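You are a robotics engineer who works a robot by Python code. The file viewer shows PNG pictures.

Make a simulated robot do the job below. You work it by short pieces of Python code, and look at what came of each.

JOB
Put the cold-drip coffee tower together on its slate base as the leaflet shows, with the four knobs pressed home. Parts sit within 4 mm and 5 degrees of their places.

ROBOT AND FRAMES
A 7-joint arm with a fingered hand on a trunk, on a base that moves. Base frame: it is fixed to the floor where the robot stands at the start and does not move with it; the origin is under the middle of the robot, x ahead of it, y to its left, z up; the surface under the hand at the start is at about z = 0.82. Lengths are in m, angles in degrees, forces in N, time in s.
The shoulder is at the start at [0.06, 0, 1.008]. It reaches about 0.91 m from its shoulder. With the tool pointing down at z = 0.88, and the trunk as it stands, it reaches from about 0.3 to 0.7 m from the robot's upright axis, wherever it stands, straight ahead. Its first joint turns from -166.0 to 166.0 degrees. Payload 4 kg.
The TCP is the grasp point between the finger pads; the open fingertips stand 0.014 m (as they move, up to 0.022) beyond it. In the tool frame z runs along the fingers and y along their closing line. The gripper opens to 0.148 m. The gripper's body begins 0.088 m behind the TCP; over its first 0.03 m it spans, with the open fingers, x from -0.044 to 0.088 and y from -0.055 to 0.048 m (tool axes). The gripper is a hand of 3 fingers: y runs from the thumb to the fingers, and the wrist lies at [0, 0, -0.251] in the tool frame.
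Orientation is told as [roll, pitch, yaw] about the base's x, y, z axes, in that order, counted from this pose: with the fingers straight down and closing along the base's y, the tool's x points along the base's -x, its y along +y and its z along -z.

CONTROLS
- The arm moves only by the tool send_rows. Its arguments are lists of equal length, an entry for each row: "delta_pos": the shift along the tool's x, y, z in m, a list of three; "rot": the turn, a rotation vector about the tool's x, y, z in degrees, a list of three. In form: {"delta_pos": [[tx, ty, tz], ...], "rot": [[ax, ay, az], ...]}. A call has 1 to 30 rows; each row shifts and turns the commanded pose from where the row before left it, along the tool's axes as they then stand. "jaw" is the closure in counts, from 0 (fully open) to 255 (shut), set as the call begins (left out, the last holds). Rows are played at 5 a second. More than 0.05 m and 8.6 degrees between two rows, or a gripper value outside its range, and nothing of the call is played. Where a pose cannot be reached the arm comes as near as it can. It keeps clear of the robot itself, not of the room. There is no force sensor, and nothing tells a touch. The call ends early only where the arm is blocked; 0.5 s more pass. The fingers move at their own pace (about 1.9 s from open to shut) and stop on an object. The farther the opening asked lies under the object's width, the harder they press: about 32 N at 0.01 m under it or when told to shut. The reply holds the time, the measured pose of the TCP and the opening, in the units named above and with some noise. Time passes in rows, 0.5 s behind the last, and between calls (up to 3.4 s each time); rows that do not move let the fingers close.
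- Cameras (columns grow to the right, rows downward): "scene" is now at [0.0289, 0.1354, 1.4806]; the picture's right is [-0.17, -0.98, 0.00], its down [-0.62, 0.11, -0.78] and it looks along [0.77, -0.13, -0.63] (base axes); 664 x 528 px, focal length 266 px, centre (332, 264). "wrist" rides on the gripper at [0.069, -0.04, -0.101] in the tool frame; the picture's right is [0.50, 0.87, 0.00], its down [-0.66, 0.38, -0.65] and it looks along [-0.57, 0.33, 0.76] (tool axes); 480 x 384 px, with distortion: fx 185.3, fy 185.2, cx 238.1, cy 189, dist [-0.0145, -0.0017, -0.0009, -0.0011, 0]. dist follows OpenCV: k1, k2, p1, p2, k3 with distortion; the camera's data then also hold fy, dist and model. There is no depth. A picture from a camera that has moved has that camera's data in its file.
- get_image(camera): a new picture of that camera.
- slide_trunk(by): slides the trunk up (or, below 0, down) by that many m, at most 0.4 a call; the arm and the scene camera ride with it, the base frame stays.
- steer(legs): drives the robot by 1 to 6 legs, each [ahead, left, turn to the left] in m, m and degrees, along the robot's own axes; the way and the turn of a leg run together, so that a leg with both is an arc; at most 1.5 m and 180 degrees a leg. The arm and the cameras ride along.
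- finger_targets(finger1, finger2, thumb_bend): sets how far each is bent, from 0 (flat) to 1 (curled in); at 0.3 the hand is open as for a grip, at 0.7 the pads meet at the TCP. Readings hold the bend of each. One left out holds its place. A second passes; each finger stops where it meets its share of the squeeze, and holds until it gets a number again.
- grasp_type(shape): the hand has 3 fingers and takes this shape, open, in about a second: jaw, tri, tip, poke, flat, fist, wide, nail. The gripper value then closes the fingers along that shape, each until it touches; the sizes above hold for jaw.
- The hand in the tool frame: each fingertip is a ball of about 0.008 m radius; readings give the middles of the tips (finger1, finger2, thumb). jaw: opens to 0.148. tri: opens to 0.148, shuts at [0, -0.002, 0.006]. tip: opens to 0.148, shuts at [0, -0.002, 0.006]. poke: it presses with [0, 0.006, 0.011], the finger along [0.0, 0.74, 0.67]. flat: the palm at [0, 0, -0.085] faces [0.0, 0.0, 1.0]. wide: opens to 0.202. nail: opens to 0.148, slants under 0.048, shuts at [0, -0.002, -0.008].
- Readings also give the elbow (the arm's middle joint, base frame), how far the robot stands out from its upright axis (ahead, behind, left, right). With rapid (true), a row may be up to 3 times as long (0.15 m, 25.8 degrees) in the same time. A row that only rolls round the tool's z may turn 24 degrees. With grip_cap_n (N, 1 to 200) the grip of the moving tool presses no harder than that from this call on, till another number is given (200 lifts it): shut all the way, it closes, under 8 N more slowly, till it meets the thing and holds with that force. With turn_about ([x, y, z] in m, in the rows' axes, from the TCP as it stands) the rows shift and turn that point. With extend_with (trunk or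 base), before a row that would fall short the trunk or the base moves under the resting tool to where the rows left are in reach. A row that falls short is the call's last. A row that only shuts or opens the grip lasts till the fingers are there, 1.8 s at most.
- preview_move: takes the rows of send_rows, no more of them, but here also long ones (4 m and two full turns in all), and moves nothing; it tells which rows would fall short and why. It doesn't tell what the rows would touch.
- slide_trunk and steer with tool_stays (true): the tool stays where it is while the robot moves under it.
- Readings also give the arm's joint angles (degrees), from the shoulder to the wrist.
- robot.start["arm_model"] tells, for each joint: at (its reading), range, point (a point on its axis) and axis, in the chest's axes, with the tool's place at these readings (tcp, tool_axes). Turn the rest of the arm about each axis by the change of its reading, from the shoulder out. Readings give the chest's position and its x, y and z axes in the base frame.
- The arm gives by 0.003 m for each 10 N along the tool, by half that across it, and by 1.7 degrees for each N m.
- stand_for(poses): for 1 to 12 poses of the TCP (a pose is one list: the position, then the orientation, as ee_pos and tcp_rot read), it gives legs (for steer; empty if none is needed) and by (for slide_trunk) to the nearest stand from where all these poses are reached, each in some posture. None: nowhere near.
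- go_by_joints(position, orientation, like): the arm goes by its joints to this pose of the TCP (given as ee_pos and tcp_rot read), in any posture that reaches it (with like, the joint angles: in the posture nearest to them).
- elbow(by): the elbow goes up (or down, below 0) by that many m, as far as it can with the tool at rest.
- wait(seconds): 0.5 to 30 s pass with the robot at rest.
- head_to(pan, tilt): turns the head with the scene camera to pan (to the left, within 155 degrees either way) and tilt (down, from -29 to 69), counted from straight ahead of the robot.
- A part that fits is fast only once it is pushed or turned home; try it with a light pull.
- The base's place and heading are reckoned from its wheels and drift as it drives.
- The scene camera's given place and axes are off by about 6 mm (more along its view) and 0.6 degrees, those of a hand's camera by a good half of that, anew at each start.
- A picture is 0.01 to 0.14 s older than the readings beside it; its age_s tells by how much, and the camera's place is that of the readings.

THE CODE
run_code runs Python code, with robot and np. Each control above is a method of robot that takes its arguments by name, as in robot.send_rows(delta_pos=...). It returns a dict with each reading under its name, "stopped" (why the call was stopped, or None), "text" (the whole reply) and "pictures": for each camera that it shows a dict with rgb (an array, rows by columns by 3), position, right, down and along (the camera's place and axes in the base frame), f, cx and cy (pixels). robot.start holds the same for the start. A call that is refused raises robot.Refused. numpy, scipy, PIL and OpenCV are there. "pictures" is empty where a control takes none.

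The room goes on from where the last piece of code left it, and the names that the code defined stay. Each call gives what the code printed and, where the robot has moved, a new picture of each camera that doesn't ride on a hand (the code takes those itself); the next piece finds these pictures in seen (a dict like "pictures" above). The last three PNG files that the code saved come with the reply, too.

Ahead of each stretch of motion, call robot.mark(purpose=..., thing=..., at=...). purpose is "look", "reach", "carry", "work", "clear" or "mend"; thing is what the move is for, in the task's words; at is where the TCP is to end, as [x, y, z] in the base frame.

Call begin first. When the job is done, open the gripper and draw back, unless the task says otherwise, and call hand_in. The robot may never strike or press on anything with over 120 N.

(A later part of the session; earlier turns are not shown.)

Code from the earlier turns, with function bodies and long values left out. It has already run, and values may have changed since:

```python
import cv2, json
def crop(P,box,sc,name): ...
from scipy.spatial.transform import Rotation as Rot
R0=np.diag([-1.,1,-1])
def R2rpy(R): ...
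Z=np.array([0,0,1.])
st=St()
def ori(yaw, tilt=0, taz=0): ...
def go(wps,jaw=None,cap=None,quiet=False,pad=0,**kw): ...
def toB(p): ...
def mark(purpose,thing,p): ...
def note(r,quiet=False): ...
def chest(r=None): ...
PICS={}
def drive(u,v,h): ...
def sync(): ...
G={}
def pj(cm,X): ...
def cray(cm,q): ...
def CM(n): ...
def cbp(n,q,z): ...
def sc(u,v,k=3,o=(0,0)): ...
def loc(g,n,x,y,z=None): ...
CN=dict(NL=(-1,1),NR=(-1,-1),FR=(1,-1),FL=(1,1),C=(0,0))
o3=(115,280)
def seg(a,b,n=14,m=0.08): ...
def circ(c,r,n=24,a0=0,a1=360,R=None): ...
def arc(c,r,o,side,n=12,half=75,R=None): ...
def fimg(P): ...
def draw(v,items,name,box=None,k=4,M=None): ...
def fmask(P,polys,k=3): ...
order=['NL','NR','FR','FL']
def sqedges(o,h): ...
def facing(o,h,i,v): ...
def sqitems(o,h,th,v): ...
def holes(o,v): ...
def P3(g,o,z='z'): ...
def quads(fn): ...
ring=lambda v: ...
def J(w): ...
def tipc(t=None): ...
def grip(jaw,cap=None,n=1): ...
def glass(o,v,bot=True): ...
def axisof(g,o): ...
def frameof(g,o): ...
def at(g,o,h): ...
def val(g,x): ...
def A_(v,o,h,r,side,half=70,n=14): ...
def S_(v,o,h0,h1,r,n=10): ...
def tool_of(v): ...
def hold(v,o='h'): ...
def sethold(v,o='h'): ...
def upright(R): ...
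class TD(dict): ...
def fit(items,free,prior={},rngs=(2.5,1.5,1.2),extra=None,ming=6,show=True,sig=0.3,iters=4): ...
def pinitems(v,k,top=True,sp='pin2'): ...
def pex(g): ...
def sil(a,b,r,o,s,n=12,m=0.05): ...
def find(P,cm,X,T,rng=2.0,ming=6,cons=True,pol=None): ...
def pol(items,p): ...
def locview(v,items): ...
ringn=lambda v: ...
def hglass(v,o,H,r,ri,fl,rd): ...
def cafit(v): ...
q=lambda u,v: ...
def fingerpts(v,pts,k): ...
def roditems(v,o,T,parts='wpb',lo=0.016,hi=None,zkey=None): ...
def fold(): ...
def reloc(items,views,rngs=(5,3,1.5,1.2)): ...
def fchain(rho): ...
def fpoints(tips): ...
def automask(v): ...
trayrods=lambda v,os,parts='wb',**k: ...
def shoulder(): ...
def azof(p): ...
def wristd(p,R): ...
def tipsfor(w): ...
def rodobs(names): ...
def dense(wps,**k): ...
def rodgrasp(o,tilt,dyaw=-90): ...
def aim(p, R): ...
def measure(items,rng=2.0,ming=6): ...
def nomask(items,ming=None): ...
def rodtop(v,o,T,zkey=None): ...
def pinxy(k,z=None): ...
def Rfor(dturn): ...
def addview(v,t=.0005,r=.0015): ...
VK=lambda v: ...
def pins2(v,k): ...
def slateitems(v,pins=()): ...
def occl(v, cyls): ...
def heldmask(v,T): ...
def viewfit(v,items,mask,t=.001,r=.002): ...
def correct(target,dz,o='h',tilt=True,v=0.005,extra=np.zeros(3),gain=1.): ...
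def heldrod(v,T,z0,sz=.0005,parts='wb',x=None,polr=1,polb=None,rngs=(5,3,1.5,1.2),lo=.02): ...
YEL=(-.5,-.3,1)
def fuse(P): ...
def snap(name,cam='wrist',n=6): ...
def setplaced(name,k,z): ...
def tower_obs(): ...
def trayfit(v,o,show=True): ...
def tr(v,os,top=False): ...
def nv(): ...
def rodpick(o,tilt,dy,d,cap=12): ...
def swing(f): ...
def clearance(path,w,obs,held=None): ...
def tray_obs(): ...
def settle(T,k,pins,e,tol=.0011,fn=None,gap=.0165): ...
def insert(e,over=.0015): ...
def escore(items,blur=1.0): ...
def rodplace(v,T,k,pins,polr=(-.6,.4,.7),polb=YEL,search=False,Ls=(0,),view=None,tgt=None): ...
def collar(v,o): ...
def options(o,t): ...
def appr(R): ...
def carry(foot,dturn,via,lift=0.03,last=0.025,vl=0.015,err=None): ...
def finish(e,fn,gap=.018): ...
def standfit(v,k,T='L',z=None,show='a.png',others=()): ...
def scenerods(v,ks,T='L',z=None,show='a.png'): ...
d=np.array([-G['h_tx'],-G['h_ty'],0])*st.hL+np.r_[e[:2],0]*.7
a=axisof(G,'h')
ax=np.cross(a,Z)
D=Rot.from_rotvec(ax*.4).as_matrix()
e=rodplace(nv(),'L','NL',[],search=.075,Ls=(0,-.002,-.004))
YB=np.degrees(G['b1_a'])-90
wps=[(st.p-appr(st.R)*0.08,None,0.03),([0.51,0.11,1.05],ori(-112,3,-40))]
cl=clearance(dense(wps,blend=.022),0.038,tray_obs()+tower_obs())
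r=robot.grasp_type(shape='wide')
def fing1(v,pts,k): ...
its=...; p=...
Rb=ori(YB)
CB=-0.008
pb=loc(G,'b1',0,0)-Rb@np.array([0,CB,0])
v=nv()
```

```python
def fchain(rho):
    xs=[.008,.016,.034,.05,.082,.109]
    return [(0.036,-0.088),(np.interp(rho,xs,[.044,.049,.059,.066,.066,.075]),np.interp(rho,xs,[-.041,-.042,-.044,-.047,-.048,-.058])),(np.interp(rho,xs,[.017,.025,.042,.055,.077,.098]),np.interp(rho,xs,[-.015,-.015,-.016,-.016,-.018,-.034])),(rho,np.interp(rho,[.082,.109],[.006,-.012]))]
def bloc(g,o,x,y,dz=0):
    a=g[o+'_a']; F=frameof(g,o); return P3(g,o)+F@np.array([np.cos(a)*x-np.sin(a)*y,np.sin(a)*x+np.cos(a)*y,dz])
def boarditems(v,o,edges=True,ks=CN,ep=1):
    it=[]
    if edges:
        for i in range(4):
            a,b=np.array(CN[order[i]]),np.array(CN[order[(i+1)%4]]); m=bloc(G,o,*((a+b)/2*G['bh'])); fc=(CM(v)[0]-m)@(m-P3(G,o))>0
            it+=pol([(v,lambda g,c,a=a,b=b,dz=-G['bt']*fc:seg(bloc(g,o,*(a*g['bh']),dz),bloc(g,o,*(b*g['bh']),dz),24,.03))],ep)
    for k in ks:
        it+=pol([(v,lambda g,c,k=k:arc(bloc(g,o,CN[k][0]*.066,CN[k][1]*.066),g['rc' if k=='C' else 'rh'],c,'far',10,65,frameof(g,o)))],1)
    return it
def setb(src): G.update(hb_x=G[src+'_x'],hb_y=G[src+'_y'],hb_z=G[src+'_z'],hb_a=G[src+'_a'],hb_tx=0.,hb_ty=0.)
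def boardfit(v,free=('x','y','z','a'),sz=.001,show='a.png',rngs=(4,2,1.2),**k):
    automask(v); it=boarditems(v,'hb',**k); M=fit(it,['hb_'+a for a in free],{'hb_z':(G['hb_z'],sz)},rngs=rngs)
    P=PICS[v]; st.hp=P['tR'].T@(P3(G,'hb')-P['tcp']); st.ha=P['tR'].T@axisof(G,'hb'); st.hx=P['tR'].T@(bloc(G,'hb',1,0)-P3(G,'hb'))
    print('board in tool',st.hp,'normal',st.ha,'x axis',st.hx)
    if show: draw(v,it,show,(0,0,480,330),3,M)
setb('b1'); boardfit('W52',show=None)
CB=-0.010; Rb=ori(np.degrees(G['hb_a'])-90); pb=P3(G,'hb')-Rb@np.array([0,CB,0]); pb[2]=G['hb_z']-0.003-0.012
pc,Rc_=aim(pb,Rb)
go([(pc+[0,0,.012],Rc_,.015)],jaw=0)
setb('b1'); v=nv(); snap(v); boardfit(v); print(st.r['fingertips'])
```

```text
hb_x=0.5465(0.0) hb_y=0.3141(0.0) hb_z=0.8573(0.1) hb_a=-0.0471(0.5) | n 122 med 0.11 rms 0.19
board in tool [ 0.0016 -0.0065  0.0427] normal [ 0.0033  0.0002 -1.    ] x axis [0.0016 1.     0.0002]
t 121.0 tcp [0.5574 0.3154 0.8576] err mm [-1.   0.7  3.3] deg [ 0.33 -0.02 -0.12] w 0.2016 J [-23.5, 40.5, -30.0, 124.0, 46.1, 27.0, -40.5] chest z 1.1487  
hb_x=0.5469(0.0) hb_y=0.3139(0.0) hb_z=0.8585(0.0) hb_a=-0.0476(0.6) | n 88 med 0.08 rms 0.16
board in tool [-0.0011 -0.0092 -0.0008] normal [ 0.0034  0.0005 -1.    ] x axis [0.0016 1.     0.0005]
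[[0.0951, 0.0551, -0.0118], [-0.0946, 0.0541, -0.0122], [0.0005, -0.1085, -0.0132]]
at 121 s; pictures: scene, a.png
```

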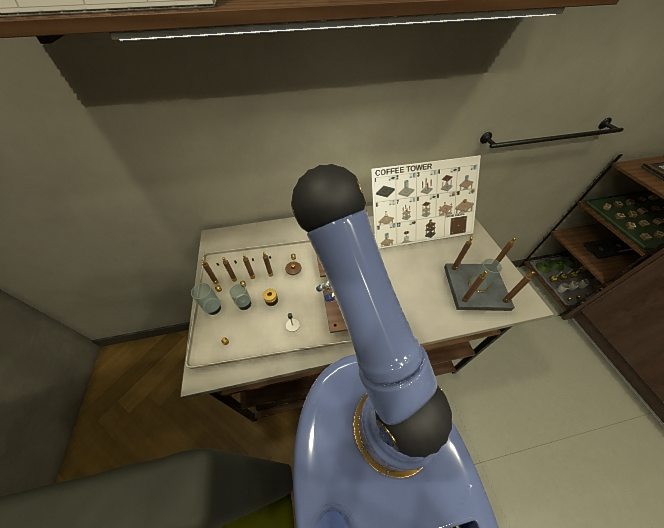

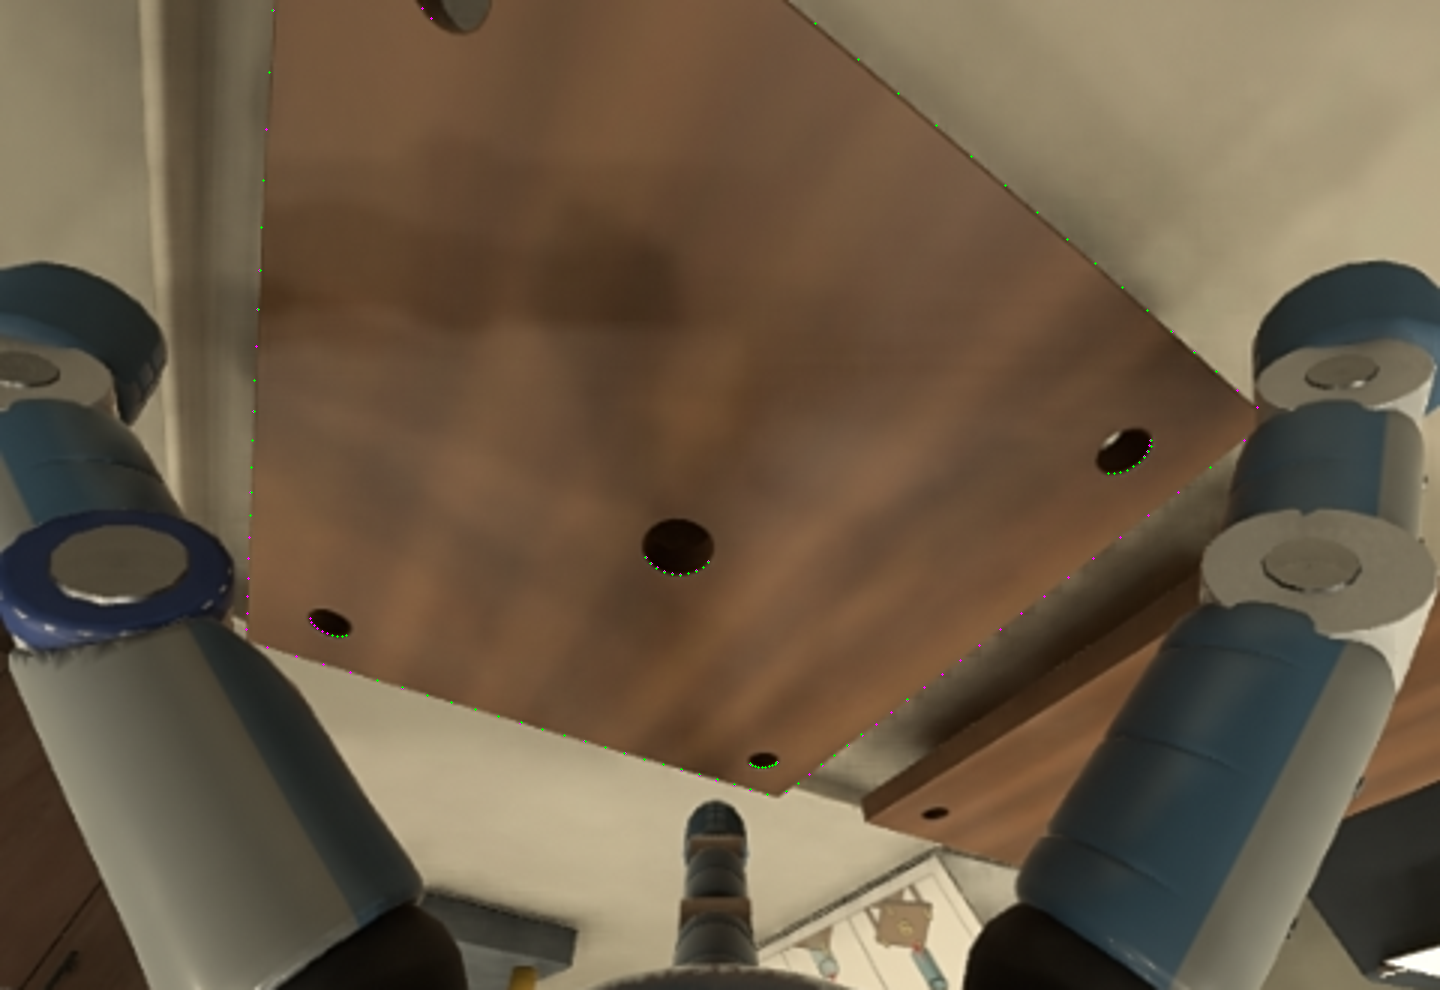

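```python
go([(st.p+st.R@np.array([-0.0009,0.0005,0])+[0,0,-.0148],None,.006)],acc=1,jaw=0); print(st.r['fingertips'])
v=nv(); snap(v); boardfit(v,show=None)
grip(255,20)
v=nv(); snap(v); boardfit(v,free=('x','y','z','a','tx','ty'))
```

```text
t 121.8 tcp [0.5574 0.3136 0.8402] err mm [-1.4 -0.2  0.7] deg [ 0.33 -0.12 -0.02] w 0.2015 J [-22.2, 43.0, -28.5, 123.4, 49.8, 25.5, -43.9] chest z 1.1485  
[[0.0951, 0.0551, -0.0118], [-0.0963, 0.0568, -0.013], [0.0005, -0.1085, -0.0132]]
hb_x=0.5471(0.0) hb_y=0.3129(0.0) hb_z=0.8576(0.0) hb_a=-0.0475(0.8) | n 63 med 0.09 rms 0.15
board in tool [-0.0006 -0.0103 -0.0173] normal [ 0.0044  0.0016 -1.    ] x axis [-0.0001  1.      0.0016]
t 122.9 tcp [0.5557 0.3138 0.8407] err mm [-3.1  0.   1.2] deg [ 0.32 -0.32 -0.12] w 0.1961 J [-22.1, 42.8, -28.5, 123.5, 49.9, 25.4, -44.0] chest z 1.1485  
  tips [[0.0947, 0.0533, -0.0107], [-0.0949, 0.054, -0.0113], [0.0006, -0.103, -0.0093]] centre [-0.0003  0.004  -0.0104] rho 0.1070 [0.06, 0.05, 0.06]
hb_x=0.5465(0.1) hb_y=0.3131(0.0) hb_z=0.8575(0.0) hb_a=-0.0485(0.9) hb_tx=0.0006(1.2) hb_ty=-0.0015(0.7) | n 66 med 0.09 rms 0.14
board in tool [-0.0004 -0.01   -0.0167] normal [ 0.0029  0.0051 -1.    ] x axis [0.0004 1.     0.0051]
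at 123 s; pictures: scene, a.png
```

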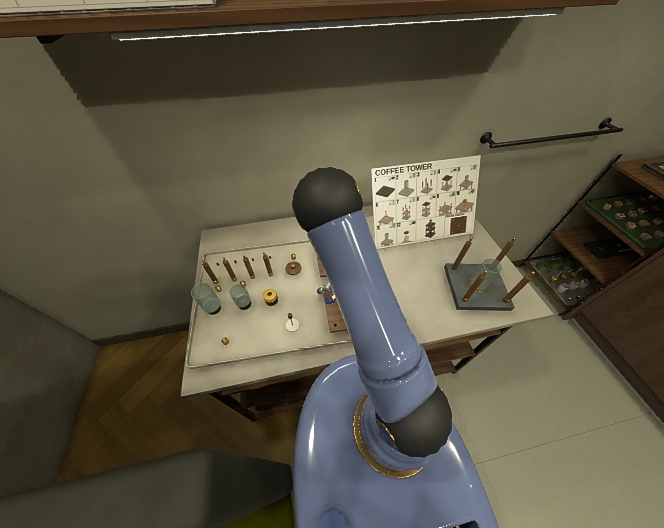

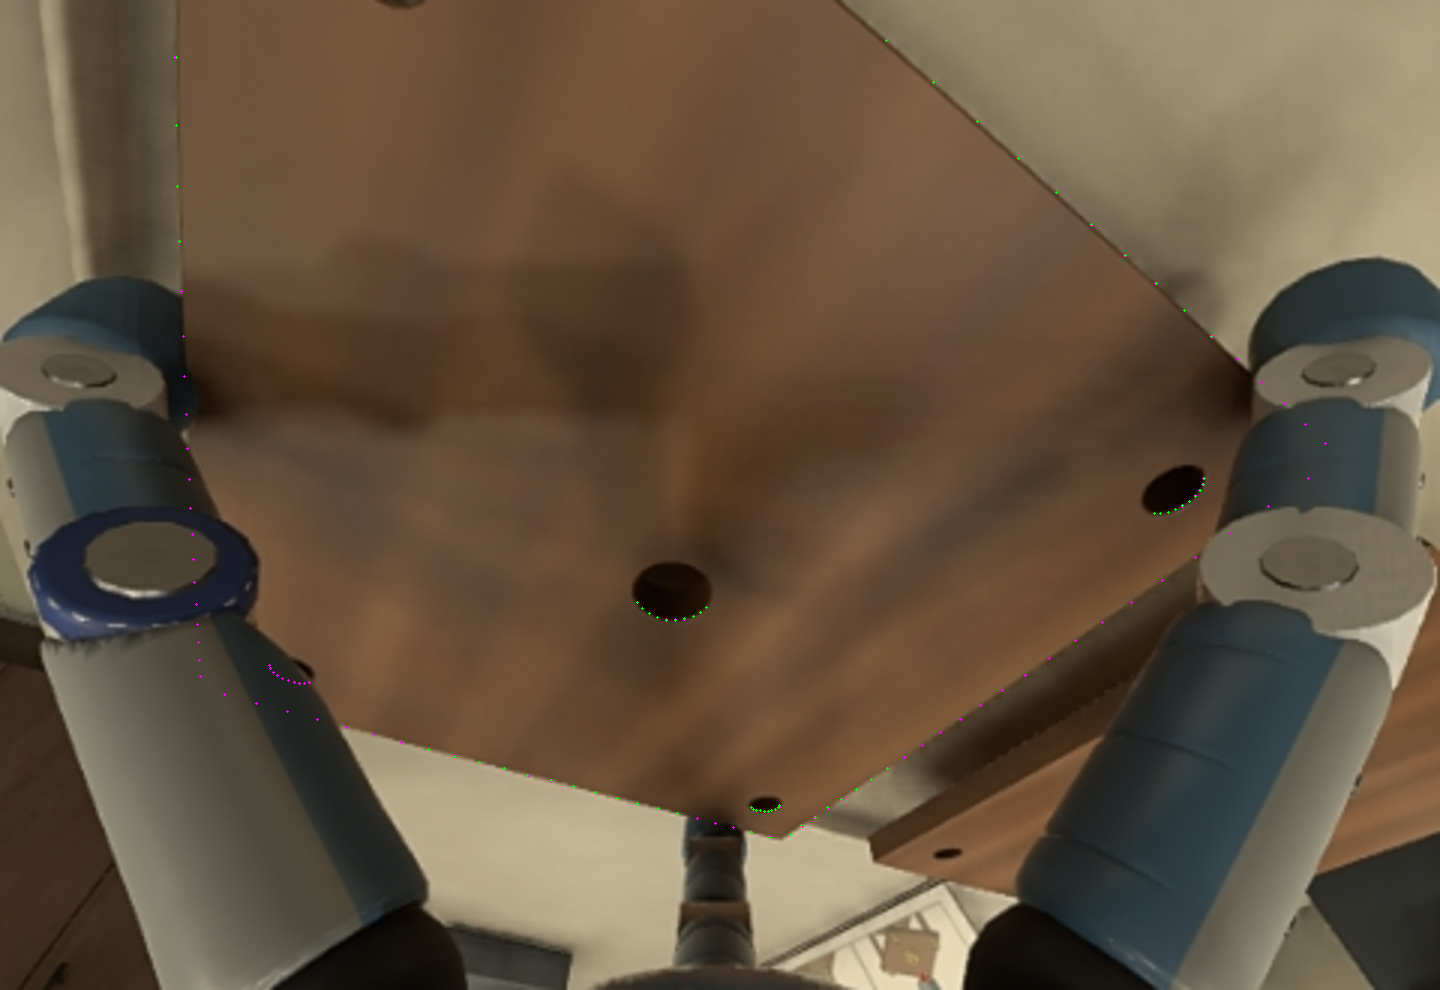

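```python
def sethb(v):
    P=PICS[v]; X=P['tcp']+P['tR']@st.hp; a=P['tR']@st.ha; x=P['tR']@st.hx
    G.update(hb_x=X[0],hb_y=X[1],hb_z=X[2],hb_tx=a[0]/a[2],hb_ty=a[1]/a[2],hb_a=np.arctan2(x[1],x[0]))
mark('carry','lower board',[.54,-.136,.973])
go([(st.p+[0,0,.015],None,.005)],acc=.5); print(st.r['fingertips'])
v=nv(); snap(v); sethb(v); boardfit(v,free=('x','y','z','a','tx','ty'),sz=.005,rngs=(8,4,2,1.2))
```

```text
t 124.4 tcp [0.5575 0.3117 0.8556] err mm [-1.3 -2.1  1.1] deg [ 0.32 -0.22 -0.12] w 0.1902 J [-23.9, 41.0, -30.7, 123.9, 47.6, 27.3, -42.0] chest z 1.1485  
[[0.0877, 0.0509, -0.0053], [-0.0909, 0.0521, -0.0081], [-0.0004, -0.098, -0.0052]]
hb_x=0.5043(15.9) hb_y=0.2422(17.7) hb_z=0.8724(5.0) hb_a=1.1037(762.0) hb_tx=0.0381(146.5) hb_ty=-0.6389(346.1) | n 10 med 0.03 rms 0.06
board in tool [-0.0723 -0.0497 -0.0171] normal [-0.5328  0.0606 -0.8441] x axis [ 0.776   0.4329 -0.4587]
at 124 s; pictures: scene, a.png
```

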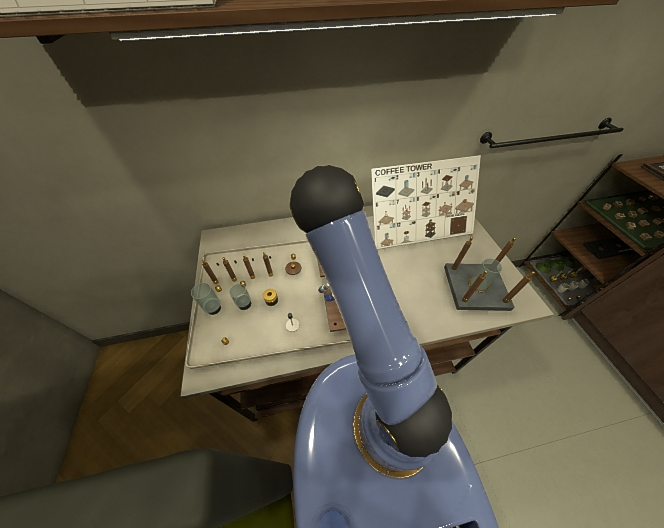

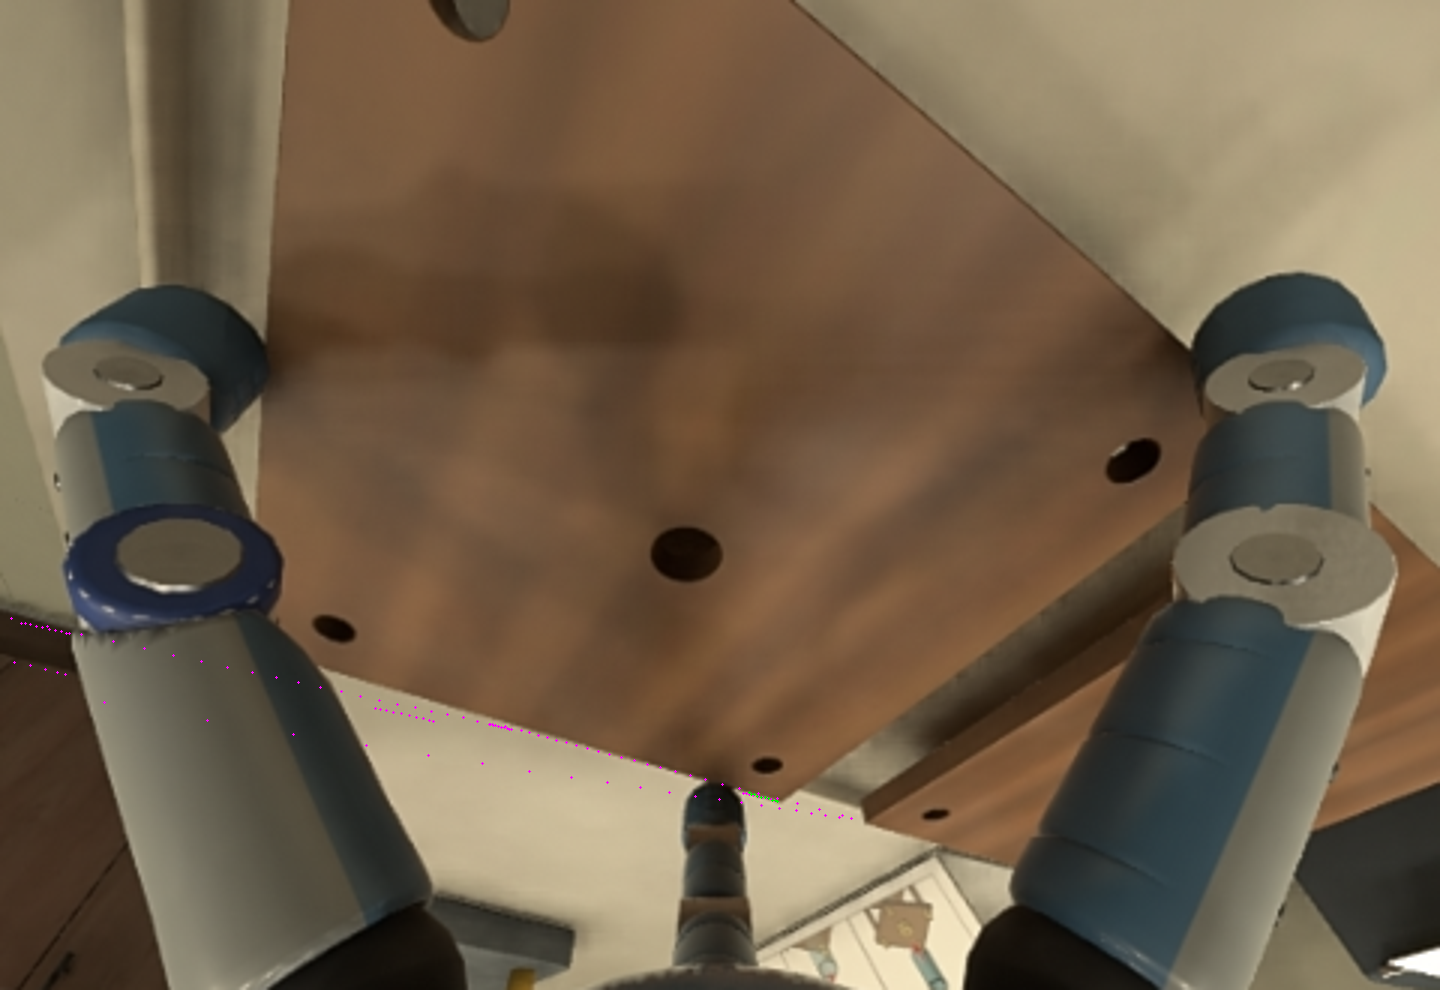

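```python
mark('mend','lower board',st.p+[0,0,.1])
go([(st.p+[0,0,.10],None,.03)],jaw=0,acc=.3)
v=nv(); snap(v); setb('b1'); boardfit(v); print(st.r['fingertips'])
for a in 'xyza': G['b1_'+a]=G['hb_'+a] if a!='z' else G['b1_z']
am=robot.start['arm_model']; Q0=np.array(am['at']); AX=np.array(am['axis']); AX/=np.linalg.norm(AX,axis=1)[:,None]; PT=np.array(am['point']); LIM=np.array(am['range'])
def fk(q,c=None,A=None,full=False):
    R=np.eye(3);t=np.zeros(3);pts=[]
    for i in range(7):
        pts.append(R@PT[i]+t); D=Rot.from_rotvec(AX[i]*np.radians(q[i]-Q0[i])).as_matrix(); t=t+R@(PT[i]-D@PT[i]); R=R@D
    p=R@np.array(am['tcp'])+t; Rt=R@R0
    if c is None: c,A=chest()
    return (c+A@p,A@Rt,c+np.array(pts)@A.T) if full else (c+A@p,A@Rt)
p,R=fk(st.r['joint angles']); print(p-st.mp,Rot.from_matrix(R@st.mR.T).as_rotvec(degrees=True))
# the tray's rim
for nm,ob in dict(front=[('W52',sc(296,300)),('W53',sc(152,150))]).items(): pass
G.update(rm_x=.44,rm_y=.3,rm_z=.836,rm_a=-.048)
for z in(.832,.836,.84): print(z,cbp('W52',sc(297,250),z),cbp('W53',sc(155,150),z),cbp('W4',sc(1300,25),z),cbp('W5',sc(1200,250),z),cbp('S3',sc(800,895,6,o3),z))
```

```text
t 126.1 tcp [0.5569 0.3142 0.9558] err mm [-2.   0.4  1.3] deg [ 0.43 -0.13 -0.12] w 0.2014 J [-36.8, 28.6, -46.4, 123.6, 32.8, 40.5, -29.4] chest z 1.1484  
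hb_x=0.5511(0.0) hb_y=0.3128(0.0) hb_z=0.8581(0.1) hb_a=-0.0529(0.6) | n 110 med 0.11 rms 0.14
board in tool [-0.0021 -0.0061  0.0973] normal [ 0.0047  0.0021 -1.    ] x axis [-0.0049  1.      0.0021]
[[0.0959, 0.0542, -0.0116], [-0.0956, 0.0556, -0.012], [-0.0005, -0.1086, -0.0135]]
[-0.0004 -0.0006 -0.0001] [ 0.0237 -0.0151 -0.0774]
0.832 [0.4299 0.3064 0.832 ] [0.4305 0.3353 0.832 ] [0.4465 0.5544 0.832 ] [0.4504 0.6341 0.832 ] [0.4416 0.4924 0.832 ]
0.836 [0.4319 0.3083 0.836 ] [0.4333 0.3369 0.836 ] [0.4468 0.5513 0.836 ] [0.4519 0.6312 0.836 ] [0.44   0.4914 0.836 ]
0.84 [0.434  0.3102 0.84  ] [0.4361 0.3386 0.84  ] [0.4471 0.5482 0.84  ] [0.4533 0.6283 0.84  ] [0.4385 0.4905 0.84  ]
at 126 s; pictures: scene, a.png
```

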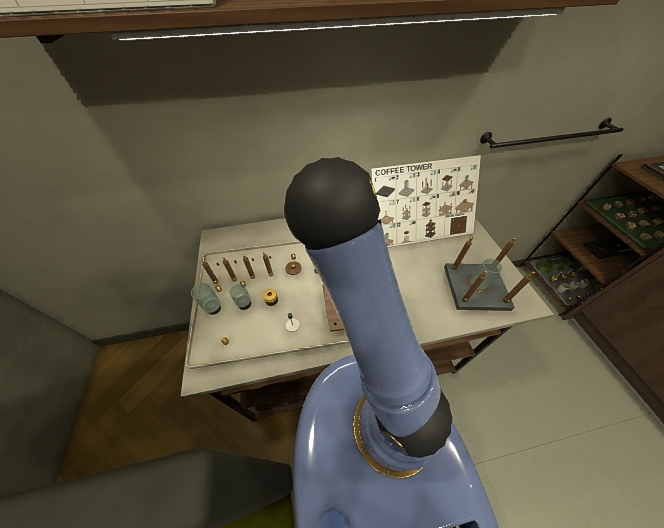

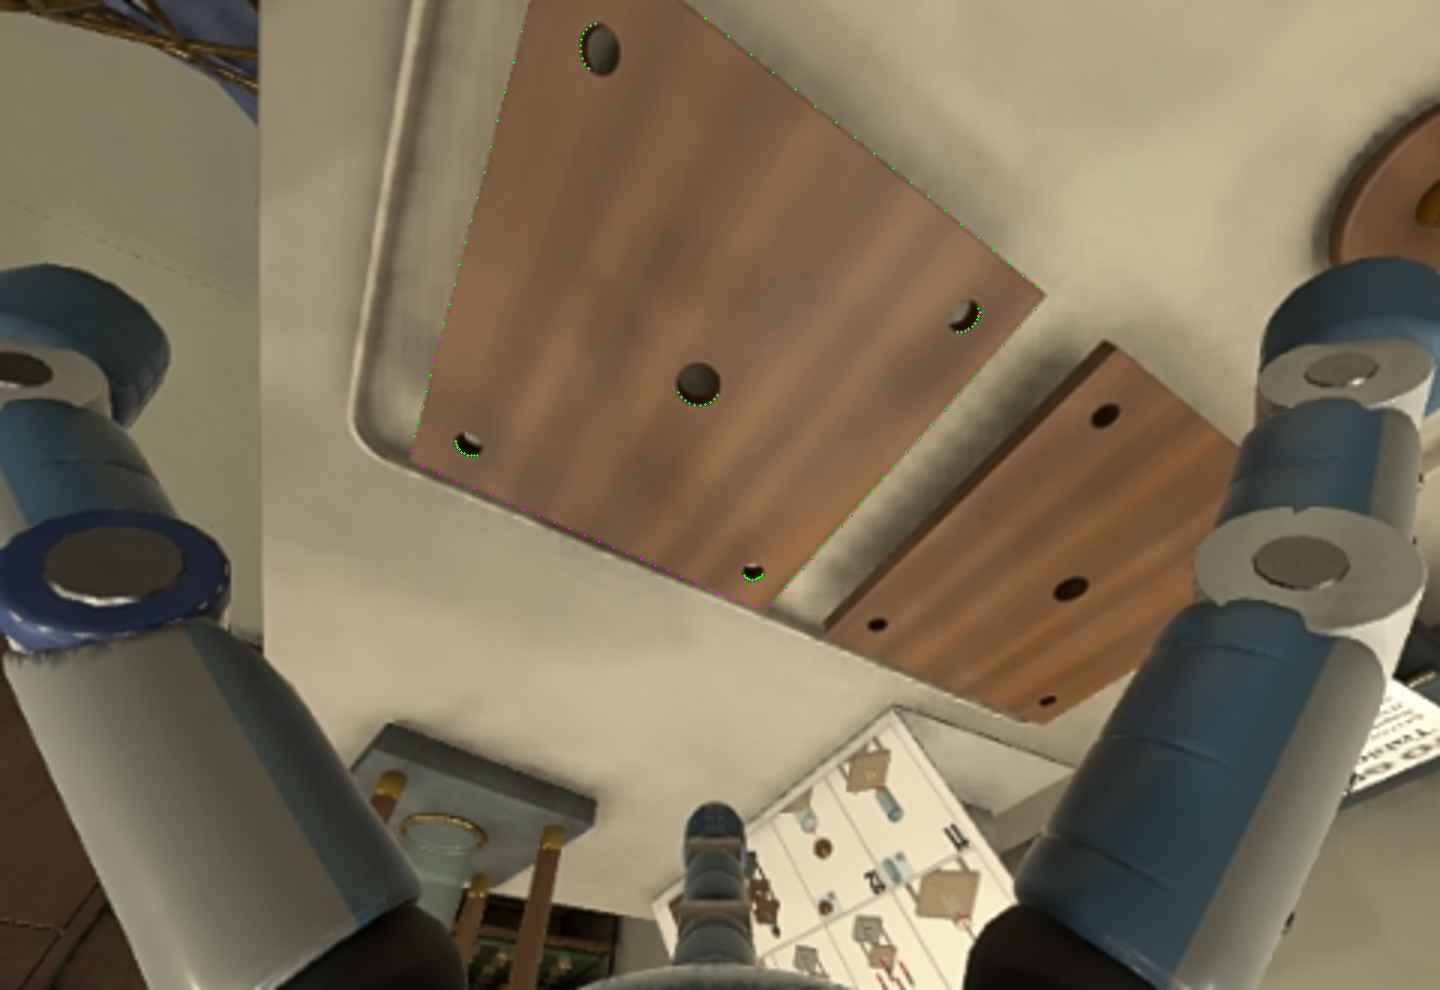

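```python
def Rh(az,beta,dy=90): return ori(az+dy,90-beta,az)
def fkl(q):
    R=np.eye(3);t=np.zeros(3);pts=[];axs=[]
    for i in range(7):
        pts.append(R@PT[i]+t); axs.append(R@AX[i]); D=cv2.Rodrigues(AX[i]*np.radians(q[i]-Q0[i]))[0]; t=t+R@(PT[i]-D@PT[i]); R=R@D
    return R@np.array(am['tcp'])+t,R@R0,np.array(pts),np.array(axs)
def ik(p,R,c,q0,A=np.eye(3),it=60,center=0.0):
    p=A.T@(p-c);R=A.T@R;q=np.array(q0,float); mid=LIM.mean(1); hr=(LIM[:,1]-LIM[:,0])/2
    for k in range(it):
        pp,RR,pts,axs=fkl(q); e=np.r_[p-pp,cv2.Rodrigues(R@RR.T)[0][:,0]*.3]
        Jm=np.vstack([np.cross(axs,pp-pts).T,axs.T*.3]); Ji=Jm.T@np.linalg.inv(Jm@Jm.T+1e-5*np.eye(6)); dq=np.degrees(Ji@e)
        if center: dq+=(np.eye(7)-Ji@Jm)@(-center*((q-mid)/hr)**3*10)
        q=np.clip(q+dq*min(1,15/np.abs(dq).max()),LIM[:,0],LIM[:,1])
        if not center and np.linalg.norm(e)<1e-5: break
    return q,np.linalg.norm(e),c+fkl(q)[2]@A.T
def margin(q): return np.minimum(q-LIM[:,0],LIM[:,1]-q).min()
def sols(p,R,c,n=14,A=np.eye(3)):
    rng=np.random.default_rng(0); out=[]
    for i in range(n):
        q0=np.array([rng.uniform(-70,70),rng.uniform(0,60),rng.uniform(-70,70),100,rng.uniform(-150,150),rng.uniform(-70,70),rng.uniform(-150,150)])
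        q,e,pts=ik(p,R,c,q0,A,center=1)
        if e<2e-3 and not any(np.abs(q-o[0]).max()<25 for o in out): out.append((q,margin(q),pts[3]))
    return sorted(out,key=lambda o:-o[1])
for stand in[(-0.15,0.28,1.148),(-0.15,0.10,1.148),(-0.15,0.10,0.95)]:
    c=np.array(stand); print('STAND',stand)
    for dy in(90,-150):
        for nm,p,R in[('pick',np.array([.485,.316,.875]),Rh(-3,12,dy)),('place',np.array([.465,-.117,1.02]),Rh(-13.7,0,dy))]:
            for q,m,el in sols(p,R,c,8)[:2]: print('  ',dy,nm,q.round(0),round(m),el.round(2))
```

```text
STAND (-0.15, 0.28, 1.148)
   90 pick [ -62.   94.  -52.  119.   28.  -60. -118.] 24 [0.09 0.56 1.1 ]
   90 pick [ 45.  95.  53. 119. -17. -79. 118.] 23 [0.17 0.06 1.1 ]
   90 place [ 78.  67.  41. 101. 132.  51. -12.] 32 [-0.   -0.03  1.26]
   90 place [   4.   82.  -61.  101.   -2.  -88. -120.] 27 [0.24 0.23 1.18]
   -150 pick [-21.  67. -13. 119.  16. -79.  73.] 28 [0.21 0.39 1.25]
   -150 pick [  9.  68.  17. 119.   4. -84.  45.] 28 [0.23 0.24 1.24]
   -150 place [ 78.  66.  40. 101. -47. -51.  48.] 46 [ 0.   -0.03  1.26]
   -150 place [ 53.  57.   7. 101. -38. -68.  69.] 46 [0.1  0.04 1.3 ]
STAND (-0.15, 0.1, 1.148)
   90 pick [ -63.   75.  -32.  105. -131.   52.   19.] 33 [0.08 0.39 1.2 ]
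   90 pick [  9.  88.  50. 105.   7. -92. 130.] 23 [0.25 0.08 1.13]
   90 place [ 83.  85.  64. 125. -27. -60. 118.] 22 [-0.02 -0.23  1.16]
   90 place [ 72.  69.  50. 125. 154.  69. -42.] 10 [ 0.03 -0.2   1.25]
   -150 pick [-40.  68.  -6. 105.  41. -69.  59.] 42 [0.16 0.31 1.24]
   -150 pick [-16.  71.  21. 105.  29. -83.  39.] 32 [0.22 0.2  1.23]
   -150 place [ 64.  61.  41. 125. -24. -73.  29.] 22 [ 0.07 -0.17  1.28]
   -150 place [ 23.  50.  -4. 125. -12. -85.  64.] 22 [ 0.17 -0.01  1.34]
STAND (-0.15, 0.1, 0.95)
   90 pick [ -58.   39.  -27.  118. -135.   48.   -5.] 29 [0.05 0.29 1.19]
   90 pick [  8.  51.  53. 118.  35. -80. 134.] 29 [0.19 0.09 1.14]
   90 place [ 143.  -58.   94.  128.  -17.  -73. -113.] 19 [0.16 0.24 1.12]
   90 place [ 91.  65.  90. 128.   7. -50. 110.] 19 [-0.06 -0.21  1.09]
   -150 pick [-48.  37. -16. 118.  45. -52.  49.] 29 [0.07 0.27 1.2 ]
   -150 pick [-18.  38.  20. 118.  43. -66.  33.] 29 [0.13 0.18 1.2 ]
   -150 place [ 87.  40.  74. 128.  -4. -49.  24.] 19 [-0.04 -0.12  1.2 ]
   -150 place [ 17.  17. -11. 128. -17. -56.  73.] 19 [0.03 0.05 1.26]
at 126 s; pictures: none, as the robot has not moved
```

```python
mark('look','floor behind the base',st.p)
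r=robot.head_to(pan=140,tilt=60); note(r,True); S=snap('S58','scene',2)
cm=CM('S58'); im=S['rgb'].copy()
q=pj(cm,circ(np.array([-0.18,0.15,0]),0.36,60)[0])
for p in q: cv2.circle(im,(int(p[0]),int(p[1])),1,(255,0,0),-1)
crop(im,(0,0,664,528),1.6,'a.png')
```

```text
at 129 s; pictures: scene, a.png
```

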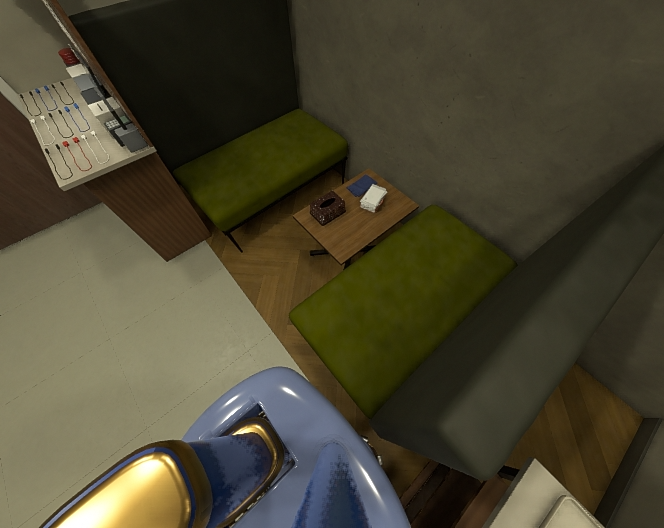

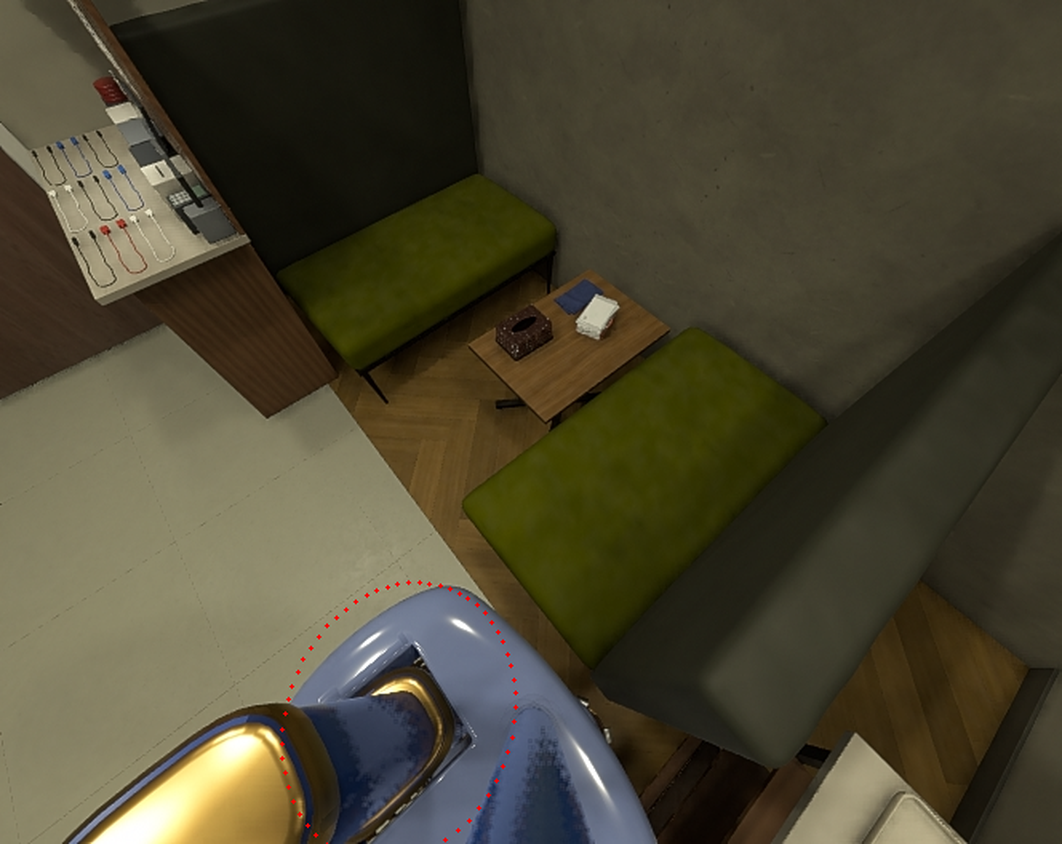

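```python
mark('reach','lower board',[.48,.317,.876])
r=robot.head_to(pan=-3,tilt=45); note(r,True)
drive(-0.18,0.15,0)
S=snap('S59','scene',4)
Rpre=Rh(-3,14,-150); ppre=np.array([.39,.321,.935]); c,A=chest()
qn=np.array(st.r['joint angles']); q,e,pts=ik(ppre,Rpre,c,[-33,66,0,105,36,-72,52],A); print(q.round(0),e)
for s in np.linspace(0,1,7):
    p,R,pts=fk(qn*(1-s)+q*s,full=True); print(p.round(3),R[:,2].round(2),'wrist',pts[5].round(2),'elbow',pts[3].round(2))
```

```text
t 134.3 tcp [0.2549 0.1347 0.9547] err mm [-2.8 -1.7 -0.2] deg [ 0.32 -0.1  -0.13] w 0.2014 J [-36.8, 28.7, -46.3, 123.5, 32.8, 40.5, -29.3] chest z 1.1486  
chest [-0.1769  0.1544  1.1486] heading -0.3822831862311689 [0.504, 0.351, 0.328, 0.313] [-0.1078, 0.2074, -21.6]
[-33.  53.   2. 128.  37. -78.  60.] 1.3988524264606543e-06
[0.256 0.136 0.955] [ 0.  0. -1.] wrist [0.26 0.14 1.21] elbow [0.05 0.24 1.43]
[0.305 0.141 0.922] [ 0.2  -0.13 -0.97] wrist [0.26 0.17 1.17] elbow [0.06 0.26 1.42]
[0.348 0.16  0.902] [ 0.4  -0.21 -0.89] wrist [0.25 0.21 1.13] elbow [0.08 0.27 1.4 ]
[0.381 0.191 0.894] [ 0.6  -0.22 -0.77] wrist [0.23 0.25 1.09] elbow [0.09 0.28 1.38]
[0.401 0.232 0.897] [ 0.76 -0.18 -0.62] wrist [0.21 0.28 1.05] elbow [0.11 0.29 1.36]
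[0.404 0.277 0.911] [ 0.89 -0.12 -0.44] wrist [0.18 0.31 1.02] elbow [0.12 0.3  1.34]
[0.39  0.321 0.935] [ 0.97 -0.05 -0.24] wrist [0.15 0.33 1.  ] elbow [0.13 0.31 1.32]
at 134 s; pictures: scene
```

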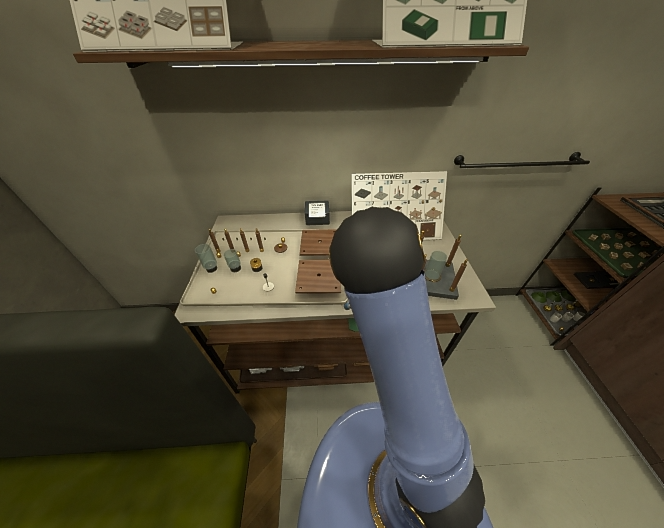

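```python
r=robot.finger_targets(finger1=0.8,finger2=0.0,thumb_bend=0.12); note(r); print(r['fingertips'],r['bend'])
ppre=np.array([.38,.321,.97]); q,e,pts=ik(ppre,Rpre,c,q,A); print(q.round(0))
def gojoints(p,R,like):
    r=robot.go_by_joints(position=toB(p),orientation=R2rpy(st.Rc.T@R).tolist(),like=[float(x) for x in like]); st.p,st.R=np.array(p,float),R.copy(); note(r)
    if r['stopped']: print(r['text']); sync(); raise RuntimeError('stopped')
    return r
r=gojoints(ppre,Rpre,q); print(r['fingertips'],r['bend'])
v=nv(); snap(v); crop(PICS[v],(0,0,480,384),3,'a.png'); print(v); S=snap('S60','scene',4)
```

```text
t 136.2 tcp [0.2544 0.1339 0.9541] err mm [-3.2 -2.5 -0.8] deg [ 0.32 -0.1  -0.13] w 0.1058 J [-36.7, 28.6, -46.3, 123.7, 32.7, 40.4, -29.5] chest z 1.149  
[[0.0259, 0.0144, 0.0099], [-0.0982, 0.057, -0.014], [-0.0003, -0.1021, -0.0047]] [0.57, 0.0, 0.16]
[-33.  47.   3. 133.  38. -77.  58.]
t 138.9 tcp [0.3798 0.3221 0.9704] err mm [-0.2  1.1  0.4] deg [ 0.01  0.18 -0.1 ] w 0.0862 J [-33.4, 46.4, 2.7, 132.6, 38.5, -76.2, 57.8] chest z 1.149  
[[-0.0072, -0.0044, -0.0082], [-0.0982, 0.057, -0.014], [0.0, -0.1057, -0.007]] [0.8, 0.0, 0.27]
W58
at 139 s; pictures: scene, a.png
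```

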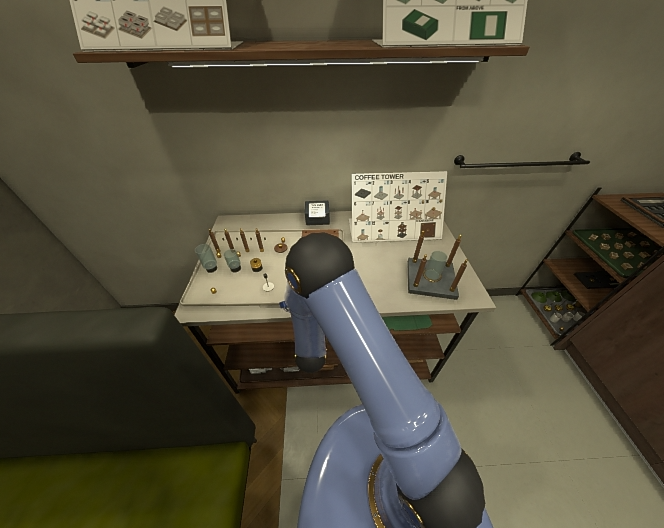

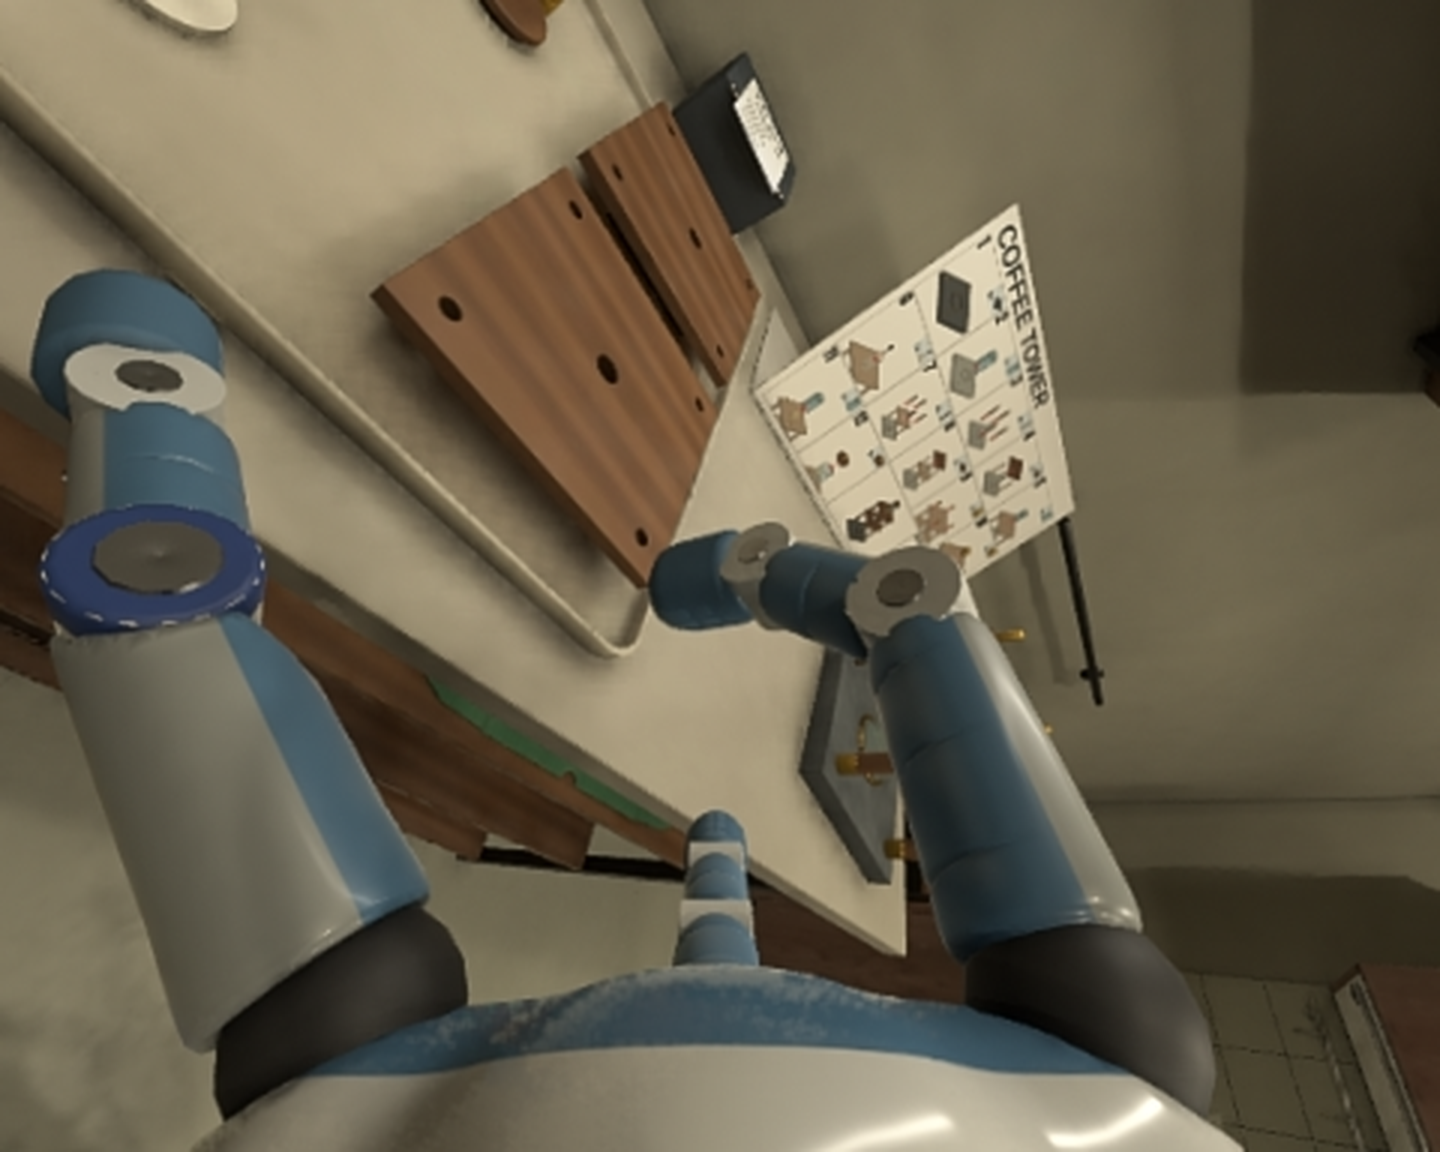

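```python
r=robot.grasp_type(shape='flat'); note(r); print(r['fingertips'],r['bend'])
r=robot.finger_targets(finger1=0.45); note(r); print(r['fingertips'],r['bend'])
v=nv(); snap(v); crop(PICS[v],(0,0,480,384),3,'a.png'); print(v)
```

```text
t 139.8 tcp [0.3799 0.3223 0.9704] err mm [-0.1  1.3  0.4] deg [-0.11  0.17 -0.08] w 0.1422 J [-33.4, 46.4, 2.6, 132.6, 38.5, -76.3, 57.8] chest z 1.149  
[[0.0101, 0.0109, 0.0138], [-0.0176, 0.0085, 0.0145], [-0.0003, 0.0274, -0.0051]] [0.63, 0.6, 0.75]
t 141.1 tcp [0.3799 0.3223 0.9704] err mm [-0.1  1.3  0.4] deg [-0.11  0.17 -0.08] w 0.0275 J [-33.4, 46.4, 2.6, 132.6, 38.5, -76.3, 57.8] chest z 1.149  
[[0.0323, 0.019, 0.0131], [-0.0143, 0.0081, 0.0151], [-0.0001, 0.034, -0.0115]] [0.53, 0.61, 0.79]
W59
at 141 s; pictures: scene, a.png
```

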